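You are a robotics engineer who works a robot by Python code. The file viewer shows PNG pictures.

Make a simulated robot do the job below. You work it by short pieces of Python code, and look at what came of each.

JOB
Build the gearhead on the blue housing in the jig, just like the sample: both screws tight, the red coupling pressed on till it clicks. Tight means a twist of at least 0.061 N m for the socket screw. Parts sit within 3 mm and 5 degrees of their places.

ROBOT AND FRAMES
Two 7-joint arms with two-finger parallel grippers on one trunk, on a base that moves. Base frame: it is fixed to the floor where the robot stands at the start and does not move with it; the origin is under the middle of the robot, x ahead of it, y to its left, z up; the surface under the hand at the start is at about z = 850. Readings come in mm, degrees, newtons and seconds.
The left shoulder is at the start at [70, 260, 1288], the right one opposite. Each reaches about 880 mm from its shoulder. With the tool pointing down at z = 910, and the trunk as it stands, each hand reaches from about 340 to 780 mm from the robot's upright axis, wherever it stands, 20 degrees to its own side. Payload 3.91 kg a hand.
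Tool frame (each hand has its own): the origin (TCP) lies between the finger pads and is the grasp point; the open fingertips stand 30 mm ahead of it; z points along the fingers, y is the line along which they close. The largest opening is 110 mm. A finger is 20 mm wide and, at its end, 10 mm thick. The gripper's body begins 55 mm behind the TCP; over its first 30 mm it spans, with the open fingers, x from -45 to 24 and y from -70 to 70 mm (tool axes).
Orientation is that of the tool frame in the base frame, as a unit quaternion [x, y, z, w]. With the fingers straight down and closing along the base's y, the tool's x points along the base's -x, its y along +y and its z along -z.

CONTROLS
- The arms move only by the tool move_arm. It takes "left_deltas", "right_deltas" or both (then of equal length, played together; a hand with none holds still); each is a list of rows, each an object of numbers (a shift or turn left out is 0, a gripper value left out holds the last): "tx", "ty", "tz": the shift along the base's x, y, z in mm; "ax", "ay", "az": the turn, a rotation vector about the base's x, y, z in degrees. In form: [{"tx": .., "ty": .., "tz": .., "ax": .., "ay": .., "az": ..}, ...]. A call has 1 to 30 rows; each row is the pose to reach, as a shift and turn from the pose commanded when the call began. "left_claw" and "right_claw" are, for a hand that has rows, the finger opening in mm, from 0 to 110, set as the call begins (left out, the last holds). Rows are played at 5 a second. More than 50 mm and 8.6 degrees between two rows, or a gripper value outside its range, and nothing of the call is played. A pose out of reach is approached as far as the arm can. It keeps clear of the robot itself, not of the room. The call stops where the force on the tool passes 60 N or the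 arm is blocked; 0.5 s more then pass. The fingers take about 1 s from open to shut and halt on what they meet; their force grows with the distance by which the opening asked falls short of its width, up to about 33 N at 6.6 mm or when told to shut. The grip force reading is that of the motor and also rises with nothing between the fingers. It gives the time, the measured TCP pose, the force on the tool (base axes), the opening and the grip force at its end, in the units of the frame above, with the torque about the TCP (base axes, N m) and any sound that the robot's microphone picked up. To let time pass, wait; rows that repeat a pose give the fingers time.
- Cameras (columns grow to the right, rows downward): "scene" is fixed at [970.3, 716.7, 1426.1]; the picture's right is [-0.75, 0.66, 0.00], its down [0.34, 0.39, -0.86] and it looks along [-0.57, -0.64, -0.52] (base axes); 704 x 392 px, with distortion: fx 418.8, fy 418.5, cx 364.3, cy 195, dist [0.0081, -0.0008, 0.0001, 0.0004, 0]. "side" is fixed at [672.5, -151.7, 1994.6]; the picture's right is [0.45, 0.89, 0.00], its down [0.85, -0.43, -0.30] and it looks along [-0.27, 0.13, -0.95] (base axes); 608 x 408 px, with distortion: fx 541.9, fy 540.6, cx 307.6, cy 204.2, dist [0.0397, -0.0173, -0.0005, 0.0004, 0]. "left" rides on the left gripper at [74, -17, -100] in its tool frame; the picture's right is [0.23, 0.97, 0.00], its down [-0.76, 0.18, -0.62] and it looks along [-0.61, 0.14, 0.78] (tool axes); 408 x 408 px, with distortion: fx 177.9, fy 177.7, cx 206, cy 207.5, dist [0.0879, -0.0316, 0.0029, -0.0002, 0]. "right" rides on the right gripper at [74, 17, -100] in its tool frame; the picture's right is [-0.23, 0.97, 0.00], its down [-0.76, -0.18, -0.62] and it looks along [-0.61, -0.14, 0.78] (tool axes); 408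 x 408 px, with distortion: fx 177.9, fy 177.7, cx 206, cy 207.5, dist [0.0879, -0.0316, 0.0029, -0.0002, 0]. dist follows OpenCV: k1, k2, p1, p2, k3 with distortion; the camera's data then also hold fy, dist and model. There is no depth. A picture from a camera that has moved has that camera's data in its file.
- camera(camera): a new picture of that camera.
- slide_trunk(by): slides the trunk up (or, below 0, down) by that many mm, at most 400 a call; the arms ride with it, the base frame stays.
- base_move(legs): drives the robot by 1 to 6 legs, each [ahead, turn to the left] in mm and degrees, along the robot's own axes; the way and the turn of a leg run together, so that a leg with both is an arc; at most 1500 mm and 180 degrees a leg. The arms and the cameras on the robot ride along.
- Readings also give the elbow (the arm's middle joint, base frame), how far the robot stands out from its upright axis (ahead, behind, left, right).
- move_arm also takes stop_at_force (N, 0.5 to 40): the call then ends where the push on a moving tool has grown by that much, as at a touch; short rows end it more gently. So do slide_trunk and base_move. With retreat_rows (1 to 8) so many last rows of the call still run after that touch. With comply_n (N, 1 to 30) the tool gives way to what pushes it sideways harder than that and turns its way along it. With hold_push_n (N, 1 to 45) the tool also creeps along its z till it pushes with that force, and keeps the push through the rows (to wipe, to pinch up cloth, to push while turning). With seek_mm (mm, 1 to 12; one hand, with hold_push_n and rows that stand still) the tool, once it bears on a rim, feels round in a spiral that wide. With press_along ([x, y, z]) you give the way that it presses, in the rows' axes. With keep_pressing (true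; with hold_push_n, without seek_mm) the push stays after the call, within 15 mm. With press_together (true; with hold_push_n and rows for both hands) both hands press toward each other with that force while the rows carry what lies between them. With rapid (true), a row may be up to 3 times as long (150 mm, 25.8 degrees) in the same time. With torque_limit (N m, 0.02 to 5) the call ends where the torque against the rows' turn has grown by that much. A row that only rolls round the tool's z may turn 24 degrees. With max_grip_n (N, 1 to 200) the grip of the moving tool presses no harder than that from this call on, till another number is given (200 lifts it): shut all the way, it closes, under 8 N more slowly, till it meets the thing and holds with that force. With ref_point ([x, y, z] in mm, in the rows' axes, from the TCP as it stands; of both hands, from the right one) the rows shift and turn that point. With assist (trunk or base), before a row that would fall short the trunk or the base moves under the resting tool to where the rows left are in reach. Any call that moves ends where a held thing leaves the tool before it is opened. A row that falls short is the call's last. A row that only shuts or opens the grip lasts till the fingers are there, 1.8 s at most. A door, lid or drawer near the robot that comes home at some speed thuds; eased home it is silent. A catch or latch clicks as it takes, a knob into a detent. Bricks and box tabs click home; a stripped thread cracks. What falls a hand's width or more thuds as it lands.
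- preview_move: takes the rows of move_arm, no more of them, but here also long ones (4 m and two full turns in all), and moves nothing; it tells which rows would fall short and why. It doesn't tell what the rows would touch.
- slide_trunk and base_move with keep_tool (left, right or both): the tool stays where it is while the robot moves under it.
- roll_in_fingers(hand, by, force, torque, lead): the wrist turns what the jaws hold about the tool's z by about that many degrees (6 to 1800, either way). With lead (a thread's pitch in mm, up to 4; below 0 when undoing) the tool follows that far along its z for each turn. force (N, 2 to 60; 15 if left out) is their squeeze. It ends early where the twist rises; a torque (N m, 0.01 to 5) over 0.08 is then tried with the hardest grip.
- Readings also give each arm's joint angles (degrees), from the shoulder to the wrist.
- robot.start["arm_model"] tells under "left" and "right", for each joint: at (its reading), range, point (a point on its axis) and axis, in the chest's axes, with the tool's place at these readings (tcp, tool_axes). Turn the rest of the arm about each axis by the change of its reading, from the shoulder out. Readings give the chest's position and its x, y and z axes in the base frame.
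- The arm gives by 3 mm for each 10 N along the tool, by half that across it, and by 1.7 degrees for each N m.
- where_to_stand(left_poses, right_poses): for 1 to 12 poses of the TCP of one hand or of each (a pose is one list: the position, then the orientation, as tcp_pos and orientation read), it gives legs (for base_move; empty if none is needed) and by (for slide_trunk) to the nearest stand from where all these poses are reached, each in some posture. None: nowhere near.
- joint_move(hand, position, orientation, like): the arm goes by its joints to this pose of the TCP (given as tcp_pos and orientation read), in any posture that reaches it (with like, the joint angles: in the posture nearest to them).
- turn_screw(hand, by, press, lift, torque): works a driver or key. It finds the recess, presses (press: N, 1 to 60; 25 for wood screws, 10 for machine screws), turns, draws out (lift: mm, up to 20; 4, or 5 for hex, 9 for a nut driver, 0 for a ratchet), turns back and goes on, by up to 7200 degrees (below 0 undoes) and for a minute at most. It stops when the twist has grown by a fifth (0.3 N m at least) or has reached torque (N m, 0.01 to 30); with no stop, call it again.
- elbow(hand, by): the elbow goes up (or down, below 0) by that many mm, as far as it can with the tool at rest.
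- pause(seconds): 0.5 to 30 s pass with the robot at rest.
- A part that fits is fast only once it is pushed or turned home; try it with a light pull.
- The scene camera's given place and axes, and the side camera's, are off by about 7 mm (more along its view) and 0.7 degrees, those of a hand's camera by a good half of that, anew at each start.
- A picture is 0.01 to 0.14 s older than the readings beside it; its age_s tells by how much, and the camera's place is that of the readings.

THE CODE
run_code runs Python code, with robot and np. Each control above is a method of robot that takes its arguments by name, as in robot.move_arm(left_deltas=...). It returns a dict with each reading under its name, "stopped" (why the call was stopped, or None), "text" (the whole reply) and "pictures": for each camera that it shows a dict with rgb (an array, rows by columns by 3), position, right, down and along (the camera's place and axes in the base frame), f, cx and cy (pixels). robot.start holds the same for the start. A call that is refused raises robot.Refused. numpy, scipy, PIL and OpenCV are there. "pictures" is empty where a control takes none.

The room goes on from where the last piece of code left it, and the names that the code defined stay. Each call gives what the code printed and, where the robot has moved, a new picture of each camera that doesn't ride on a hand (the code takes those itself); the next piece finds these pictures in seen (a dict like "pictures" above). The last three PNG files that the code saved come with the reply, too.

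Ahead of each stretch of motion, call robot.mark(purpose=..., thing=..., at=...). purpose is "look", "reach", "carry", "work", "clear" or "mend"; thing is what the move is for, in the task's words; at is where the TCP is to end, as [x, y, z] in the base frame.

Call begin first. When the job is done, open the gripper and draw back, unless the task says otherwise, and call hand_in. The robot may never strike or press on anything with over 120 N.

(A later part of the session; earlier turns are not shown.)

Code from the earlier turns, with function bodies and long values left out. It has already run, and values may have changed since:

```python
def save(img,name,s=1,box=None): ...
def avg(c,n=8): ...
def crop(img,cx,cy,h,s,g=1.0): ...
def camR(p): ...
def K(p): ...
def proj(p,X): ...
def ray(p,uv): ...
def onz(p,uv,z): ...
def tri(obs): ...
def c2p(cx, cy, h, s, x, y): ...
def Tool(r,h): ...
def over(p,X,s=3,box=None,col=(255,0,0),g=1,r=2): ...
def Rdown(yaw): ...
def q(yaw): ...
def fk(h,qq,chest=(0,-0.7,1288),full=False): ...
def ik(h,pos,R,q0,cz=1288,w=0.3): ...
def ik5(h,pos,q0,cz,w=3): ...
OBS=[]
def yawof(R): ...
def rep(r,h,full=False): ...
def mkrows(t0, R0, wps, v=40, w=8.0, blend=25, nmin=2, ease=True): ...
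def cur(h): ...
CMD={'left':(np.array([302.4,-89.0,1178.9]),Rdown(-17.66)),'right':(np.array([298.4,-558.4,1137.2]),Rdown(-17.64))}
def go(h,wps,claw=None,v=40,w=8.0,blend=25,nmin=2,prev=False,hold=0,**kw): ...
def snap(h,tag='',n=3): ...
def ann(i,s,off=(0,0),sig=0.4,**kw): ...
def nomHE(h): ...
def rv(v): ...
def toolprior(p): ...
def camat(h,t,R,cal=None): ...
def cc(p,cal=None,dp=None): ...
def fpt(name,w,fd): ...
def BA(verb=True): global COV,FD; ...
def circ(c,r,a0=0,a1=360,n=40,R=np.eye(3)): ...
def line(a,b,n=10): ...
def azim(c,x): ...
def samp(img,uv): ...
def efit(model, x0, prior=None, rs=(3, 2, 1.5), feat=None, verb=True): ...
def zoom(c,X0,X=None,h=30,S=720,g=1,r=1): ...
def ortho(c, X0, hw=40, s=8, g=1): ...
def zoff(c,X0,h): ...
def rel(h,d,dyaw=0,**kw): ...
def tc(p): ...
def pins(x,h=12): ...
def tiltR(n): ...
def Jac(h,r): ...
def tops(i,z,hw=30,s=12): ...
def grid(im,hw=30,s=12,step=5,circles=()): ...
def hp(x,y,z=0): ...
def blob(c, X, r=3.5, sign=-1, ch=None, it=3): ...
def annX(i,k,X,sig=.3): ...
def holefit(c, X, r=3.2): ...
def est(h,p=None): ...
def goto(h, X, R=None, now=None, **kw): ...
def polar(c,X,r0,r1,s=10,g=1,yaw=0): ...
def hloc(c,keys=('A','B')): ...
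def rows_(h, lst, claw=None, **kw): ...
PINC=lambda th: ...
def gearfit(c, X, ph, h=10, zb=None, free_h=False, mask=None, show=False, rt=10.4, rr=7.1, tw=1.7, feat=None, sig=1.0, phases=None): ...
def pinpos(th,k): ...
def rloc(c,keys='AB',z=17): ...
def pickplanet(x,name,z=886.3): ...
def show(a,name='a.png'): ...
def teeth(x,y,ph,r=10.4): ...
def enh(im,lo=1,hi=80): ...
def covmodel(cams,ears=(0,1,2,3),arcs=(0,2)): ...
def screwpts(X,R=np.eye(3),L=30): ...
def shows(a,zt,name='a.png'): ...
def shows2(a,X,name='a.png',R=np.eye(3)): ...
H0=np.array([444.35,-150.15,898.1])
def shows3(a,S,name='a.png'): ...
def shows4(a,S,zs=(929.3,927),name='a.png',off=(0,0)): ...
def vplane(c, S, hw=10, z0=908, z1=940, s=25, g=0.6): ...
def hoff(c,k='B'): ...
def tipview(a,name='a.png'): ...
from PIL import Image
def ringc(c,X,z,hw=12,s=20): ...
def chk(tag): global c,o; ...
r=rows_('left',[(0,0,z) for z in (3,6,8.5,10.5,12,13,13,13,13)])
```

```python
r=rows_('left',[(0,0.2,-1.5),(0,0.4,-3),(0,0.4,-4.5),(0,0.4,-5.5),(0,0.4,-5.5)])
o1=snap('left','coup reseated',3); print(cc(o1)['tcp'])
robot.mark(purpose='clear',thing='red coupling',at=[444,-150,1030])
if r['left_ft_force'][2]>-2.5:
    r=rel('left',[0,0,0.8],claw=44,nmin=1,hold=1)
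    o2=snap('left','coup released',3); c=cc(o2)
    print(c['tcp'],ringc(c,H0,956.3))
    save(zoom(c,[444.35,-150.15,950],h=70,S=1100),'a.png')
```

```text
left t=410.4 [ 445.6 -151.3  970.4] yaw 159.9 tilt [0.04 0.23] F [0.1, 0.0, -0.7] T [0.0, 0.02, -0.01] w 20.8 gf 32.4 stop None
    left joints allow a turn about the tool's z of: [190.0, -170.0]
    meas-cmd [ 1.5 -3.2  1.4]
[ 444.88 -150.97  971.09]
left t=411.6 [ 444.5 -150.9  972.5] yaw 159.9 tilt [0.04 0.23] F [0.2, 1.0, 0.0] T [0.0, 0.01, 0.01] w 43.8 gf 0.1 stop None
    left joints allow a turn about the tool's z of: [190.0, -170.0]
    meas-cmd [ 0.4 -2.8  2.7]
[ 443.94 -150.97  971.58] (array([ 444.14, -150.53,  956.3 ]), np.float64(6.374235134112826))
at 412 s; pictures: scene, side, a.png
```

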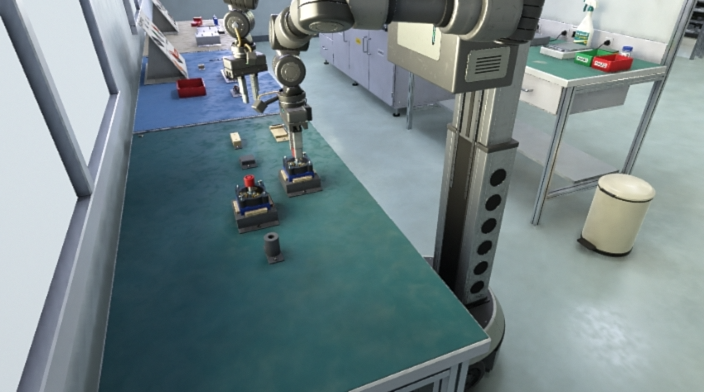

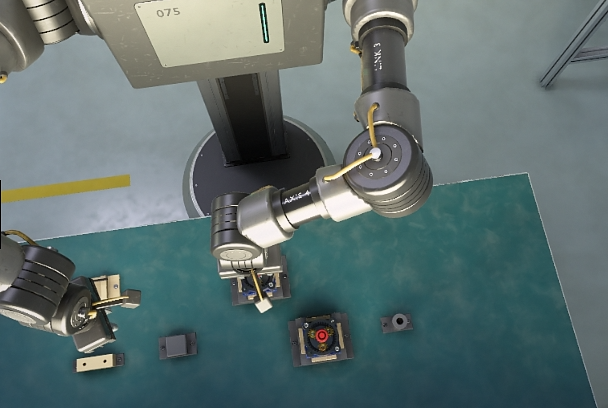

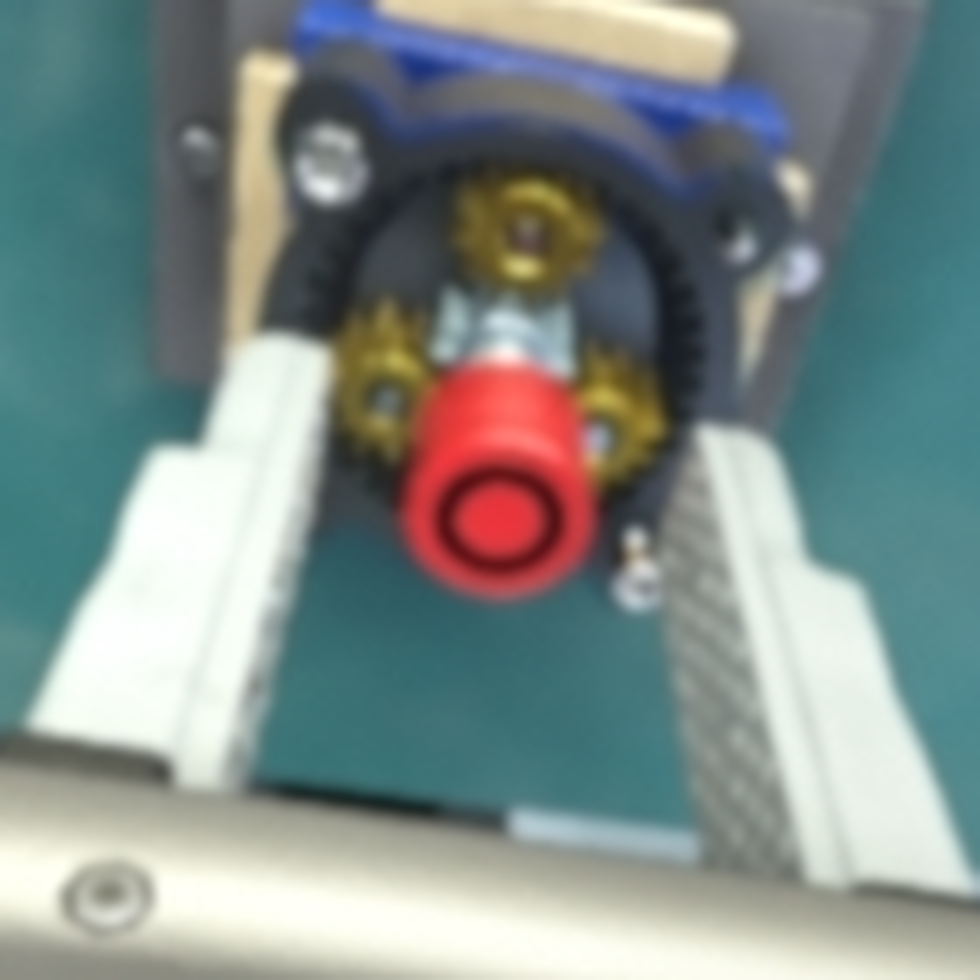

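```python
robot.mark(purpose='clear',thing='red coupling',at=[500,60,1060])
p0=CMD['left'][0]
r=go('left',[([p0[0],p0[1],1025],None),([500,60,1060],Rdown(190))],v=35,blend=20)
of=snap('left','final',3); c=cc(of)
save(np.array(Image.fromarray(c['rgb'].astype(np.uint8)).resize((1224,1224),Image.BICUBIC)),'a.png')
osd=snap('side','final',3); osc=snap('scene','final',3)
cs,cn=cc(osd),cc(osc)
save(np.hstack([np.array(zoom(cn,[444.35,-150.15,915],h=32,S=900)),np.array(zoom(cn,[611.5,-90.3,915],h=32,S=900))]),'b.png')
save(np.hstack([np.array(zoom(cs,[444.35,-150.15,915],h=36,S=900)),np.array(zoom(cs,[611.5,-90.3,915],h=36,S=900))]),'c.png')
```

```text
left t=414.1 [ 496.1   57.9 1062.3] yaw 190.0 tilt [ 0.24 -0.09] F [-0.2, 0.1, 0.0] T [0.02, 0.0, 0.0] w 43.8 gf 0.0 stop None
    left joints allow a turn about the tool's z of: [200.0, -140.0]
    meas-cmd [-3.9 -2.1  2.3]
at 414 s; pictures: scene, side, a.png, b.png, c.png
```

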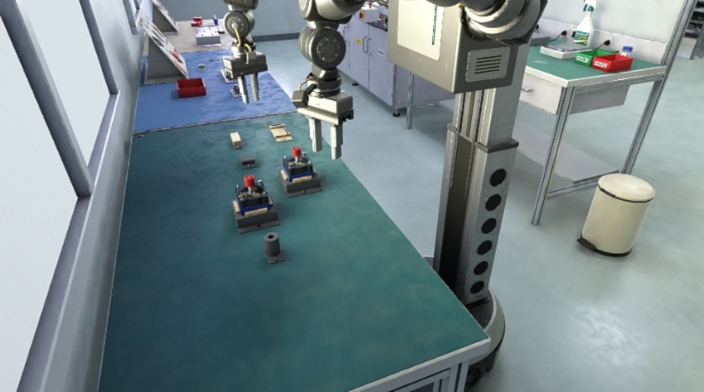

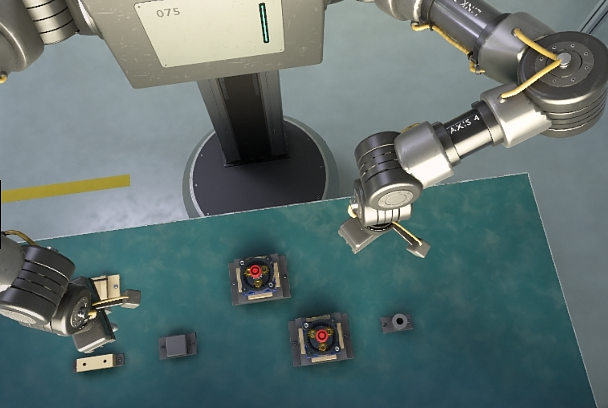

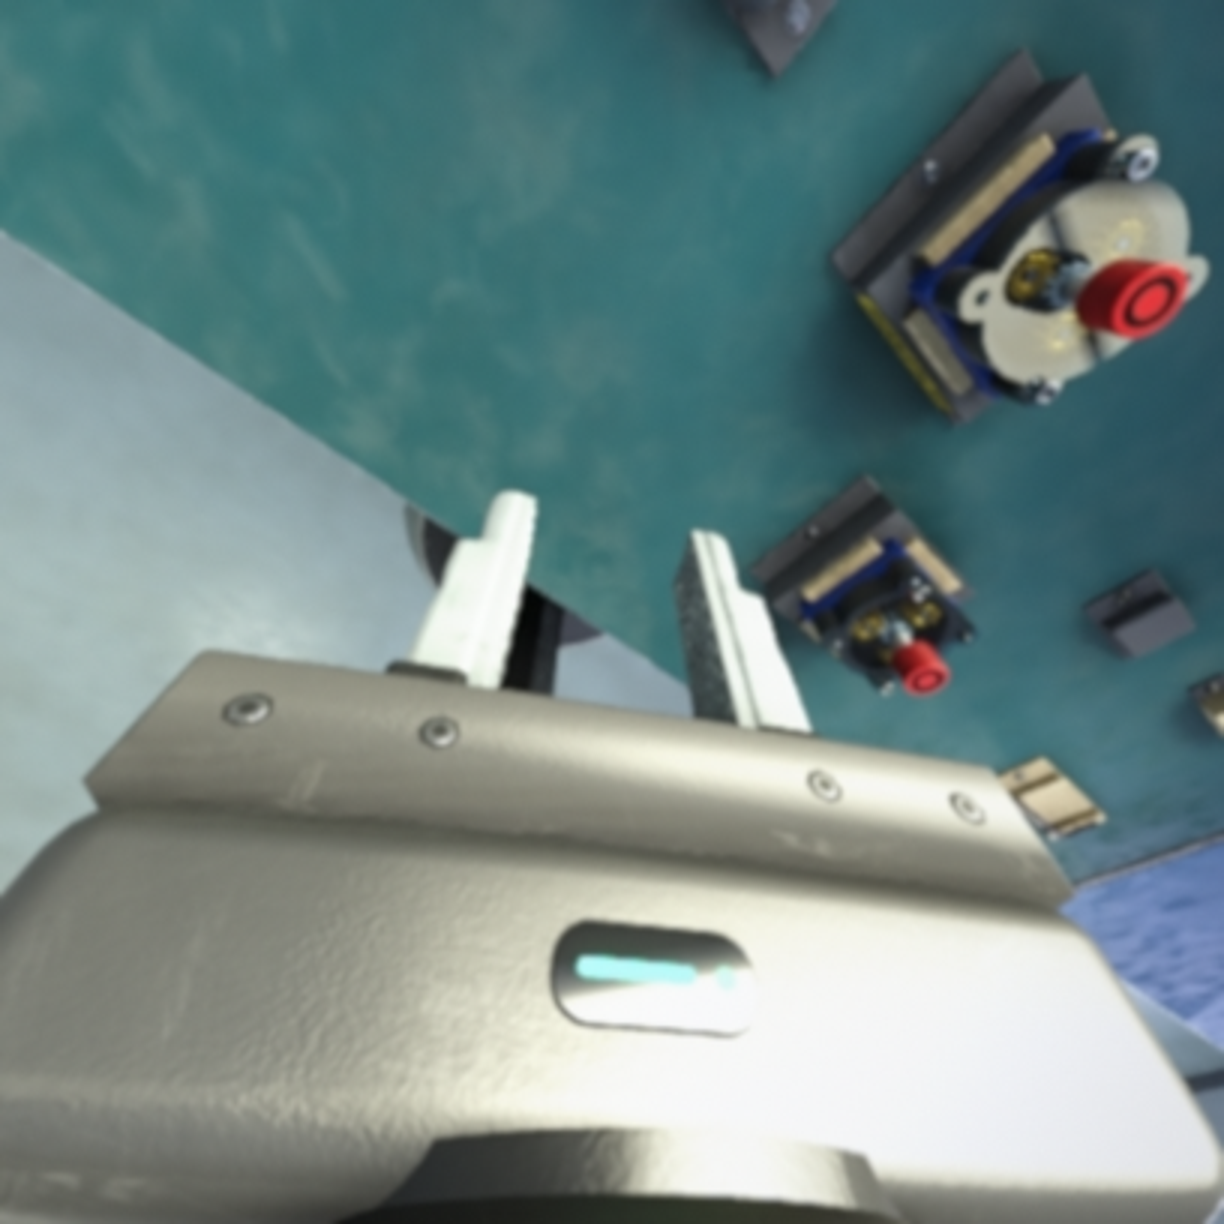

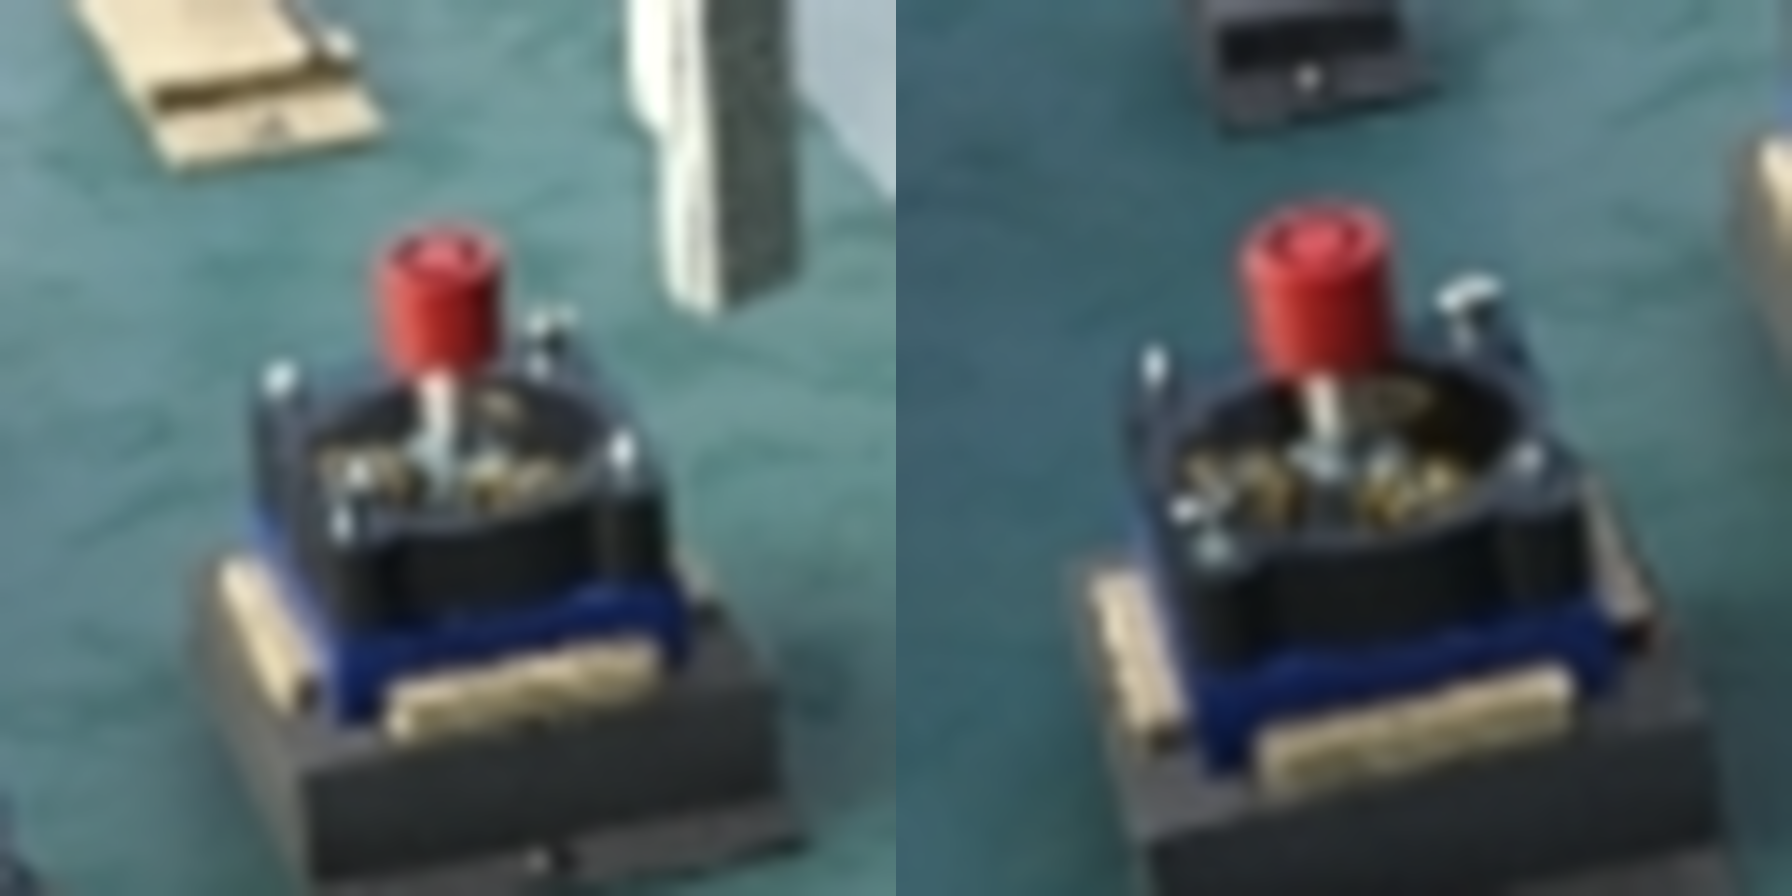

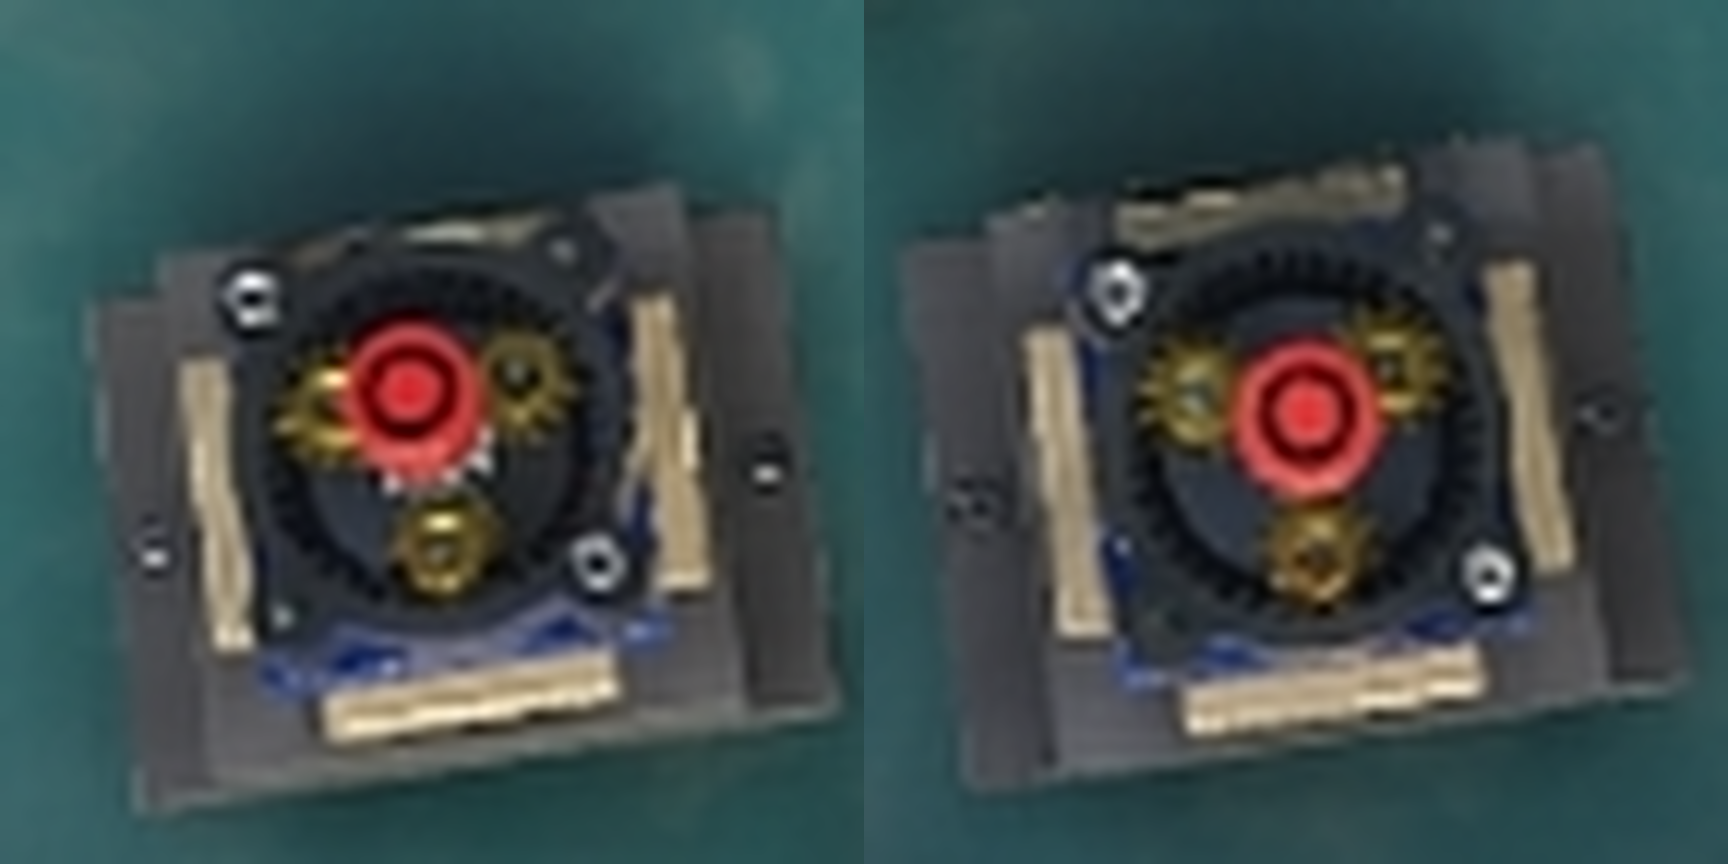

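```python
def hfit(cams,X):
    best=None
    for z in np.arange(952,961,0.5):
        P=np.array([ringc(k,X,z)[0][:2] for k in cams]); e=np.linalg.norm(P-P.mean(0),axis=1).mean()
        if best is None or e<best[0]: best=(round(e,2),z,P.mean(0))
    return best
print('built',hfit([cc(o2),cc(of)],[444.2,-150.5]))
print('sample',hfit([cc(OBS[7]),cc(of)],[611.5,-90.3]))
ims=[vplane(cc(of),[444.2,-150.5],hw=55,z0=865,z1=975,s=8),vplane(cc(of),[611.5,-90.3],hw=55,z0=865,z1=975,s=8)]
save(np.hstack(ims),'a.png')
orr=snap('right','final',1)
save(np.array(Image.fromarray(cc(orr)['rgb'].astype(np.uint8)).resize((1020,1020),Image.BICUBIC)),'b.png')
```

```text
built (np.float64(1.5), np.float64(959.0), array([ 444.37, -150.75]))
sample (np.float64(1.2), np.float64(957.0), array([610.87, -90.61]))
at 414 s; pictures: a.png, b.png
```

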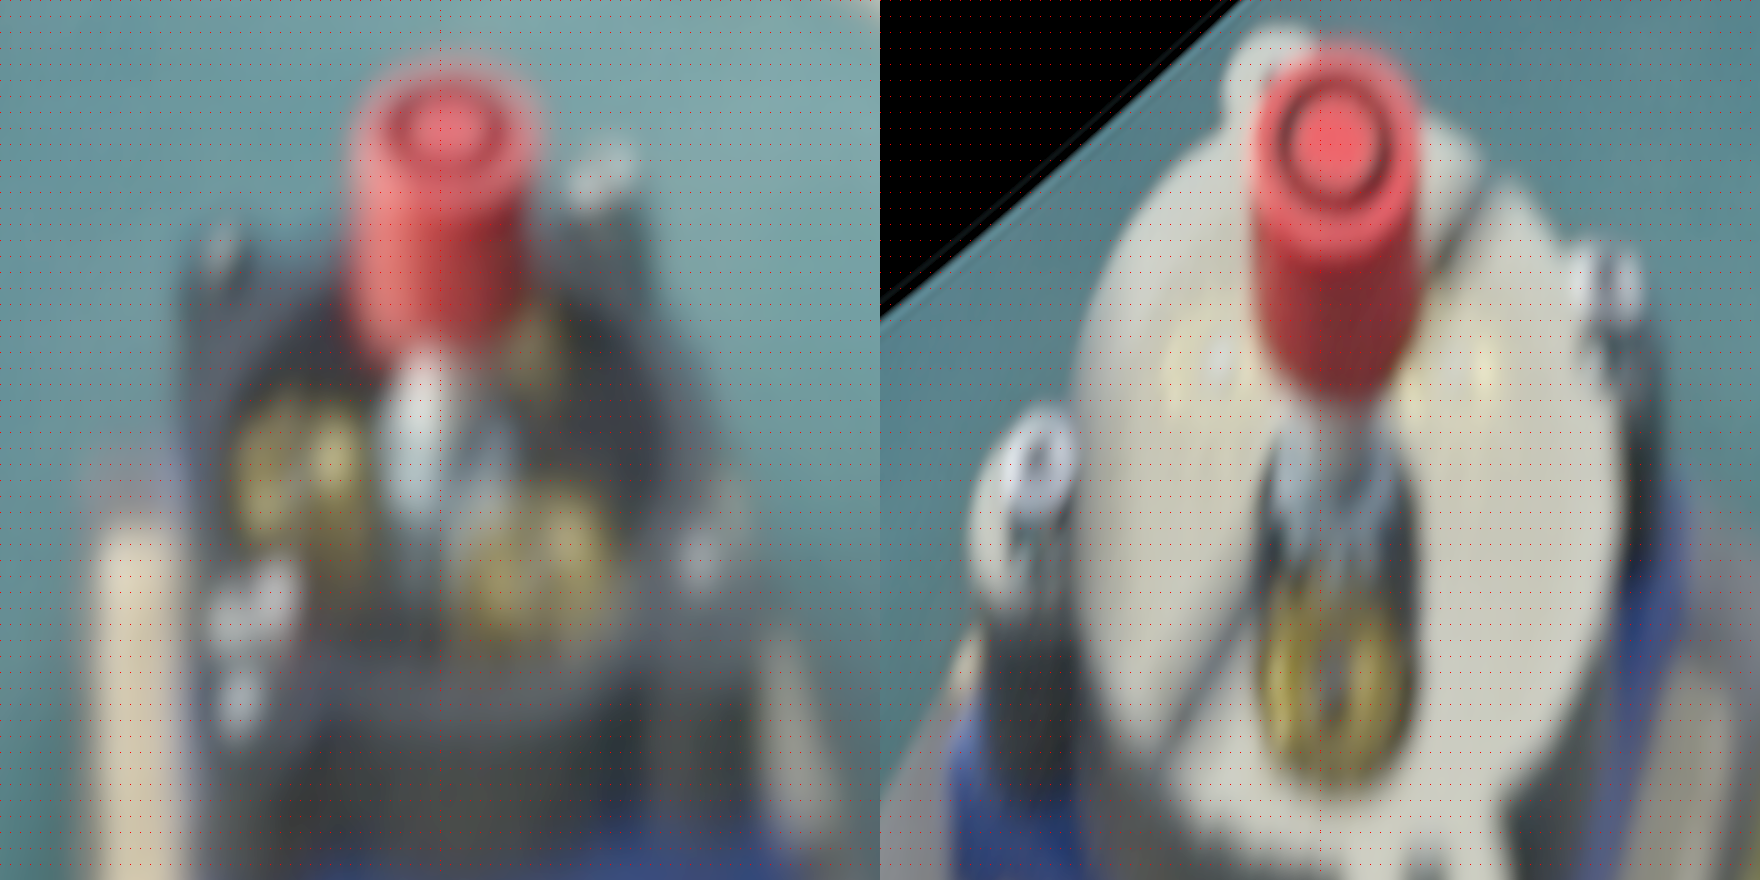

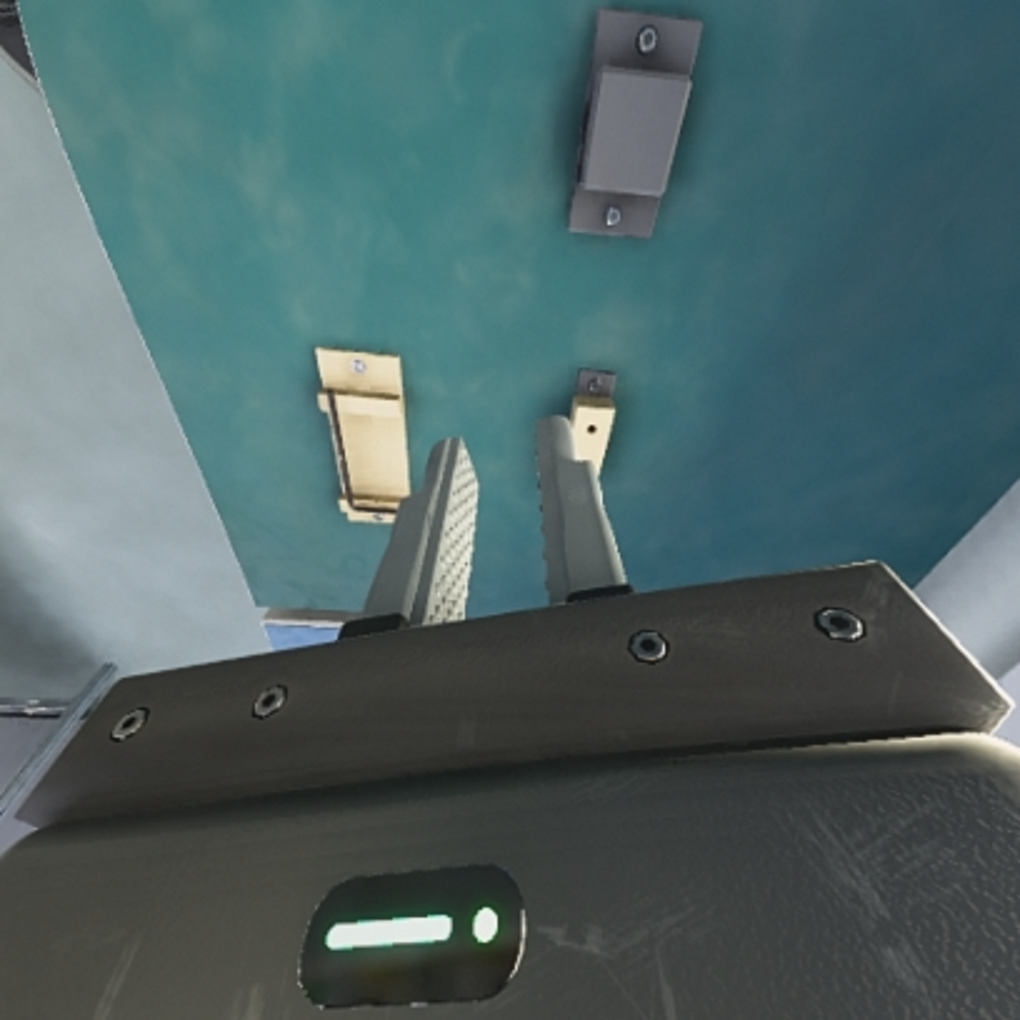

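```python
osd=snap('side','final',6); osc=snap('scene','final',6)
cs,cn=cc(osd),cc(osc)
for nm,X in (('built',[444.2,-150.5]),('sample',[611.5,-90.3])):
    xy=ringc(cs,X,956.2)[0]
    im=np.array(vplane(cn,xy[:2],hw=20,z0=925,z1=970,s=10,g=1)).astype(float)
    w=np.clip((im[...,0]-im[...,1]-10)/40,0,1)
    im_g=(im[...,0]>250)&(im[...,1]<5); w[im_g]=0
    yy,xx=np.mgrid[:w.shape[0],:w.shape[1]]
    print(nm,xy,'red centroid z',970-(w*yy).sum()/w.sum()/10,'lat',(w*xx).sum()/w.sum()/10-20)
save(np.hstack([vplane(cn,[444.2,-150.5],hw=55,z0=865,z1=975,s=8),vplane(cn,[611.5,-90.3],hw=55,z0=865,z1=975,s=8)]),'a.png')
```

```text
built [ 444.4  -150.52  956.2 ] red centroid z 946.3793843560387 lat -0.999387557973332
sample [611.69 -90.32 956.2 ] red centroid z 946.4529681238163 lat -1.3195612203710354
at 414 s; pictures: a.png
```

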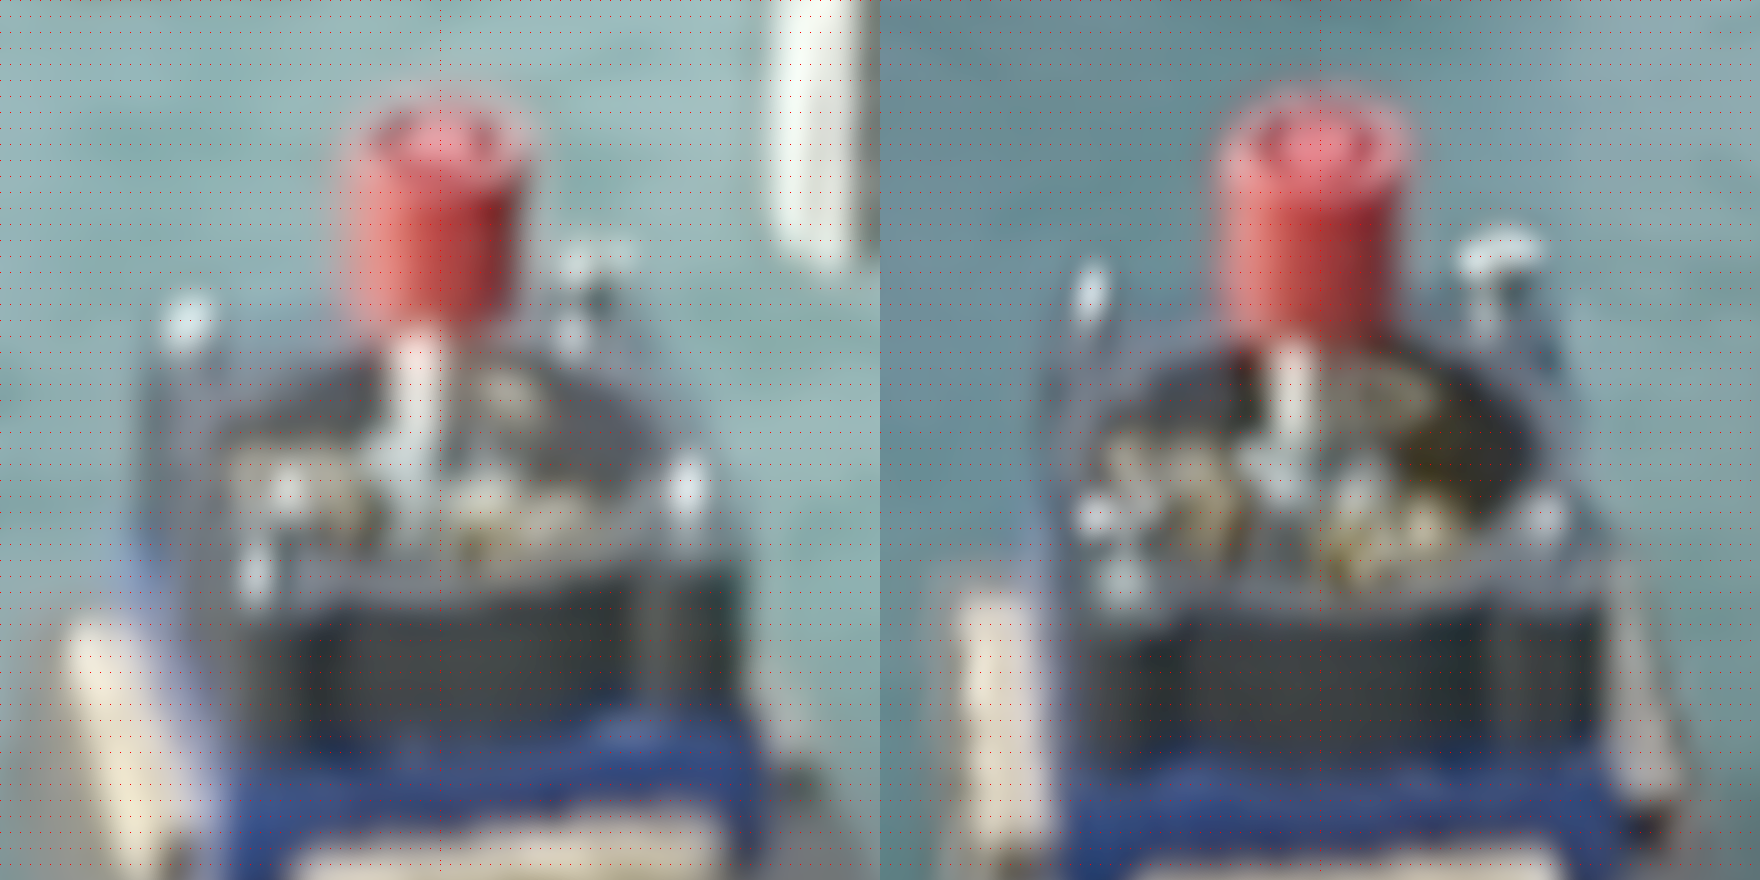

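Request:
hand_in()

```text
Handed in.
```

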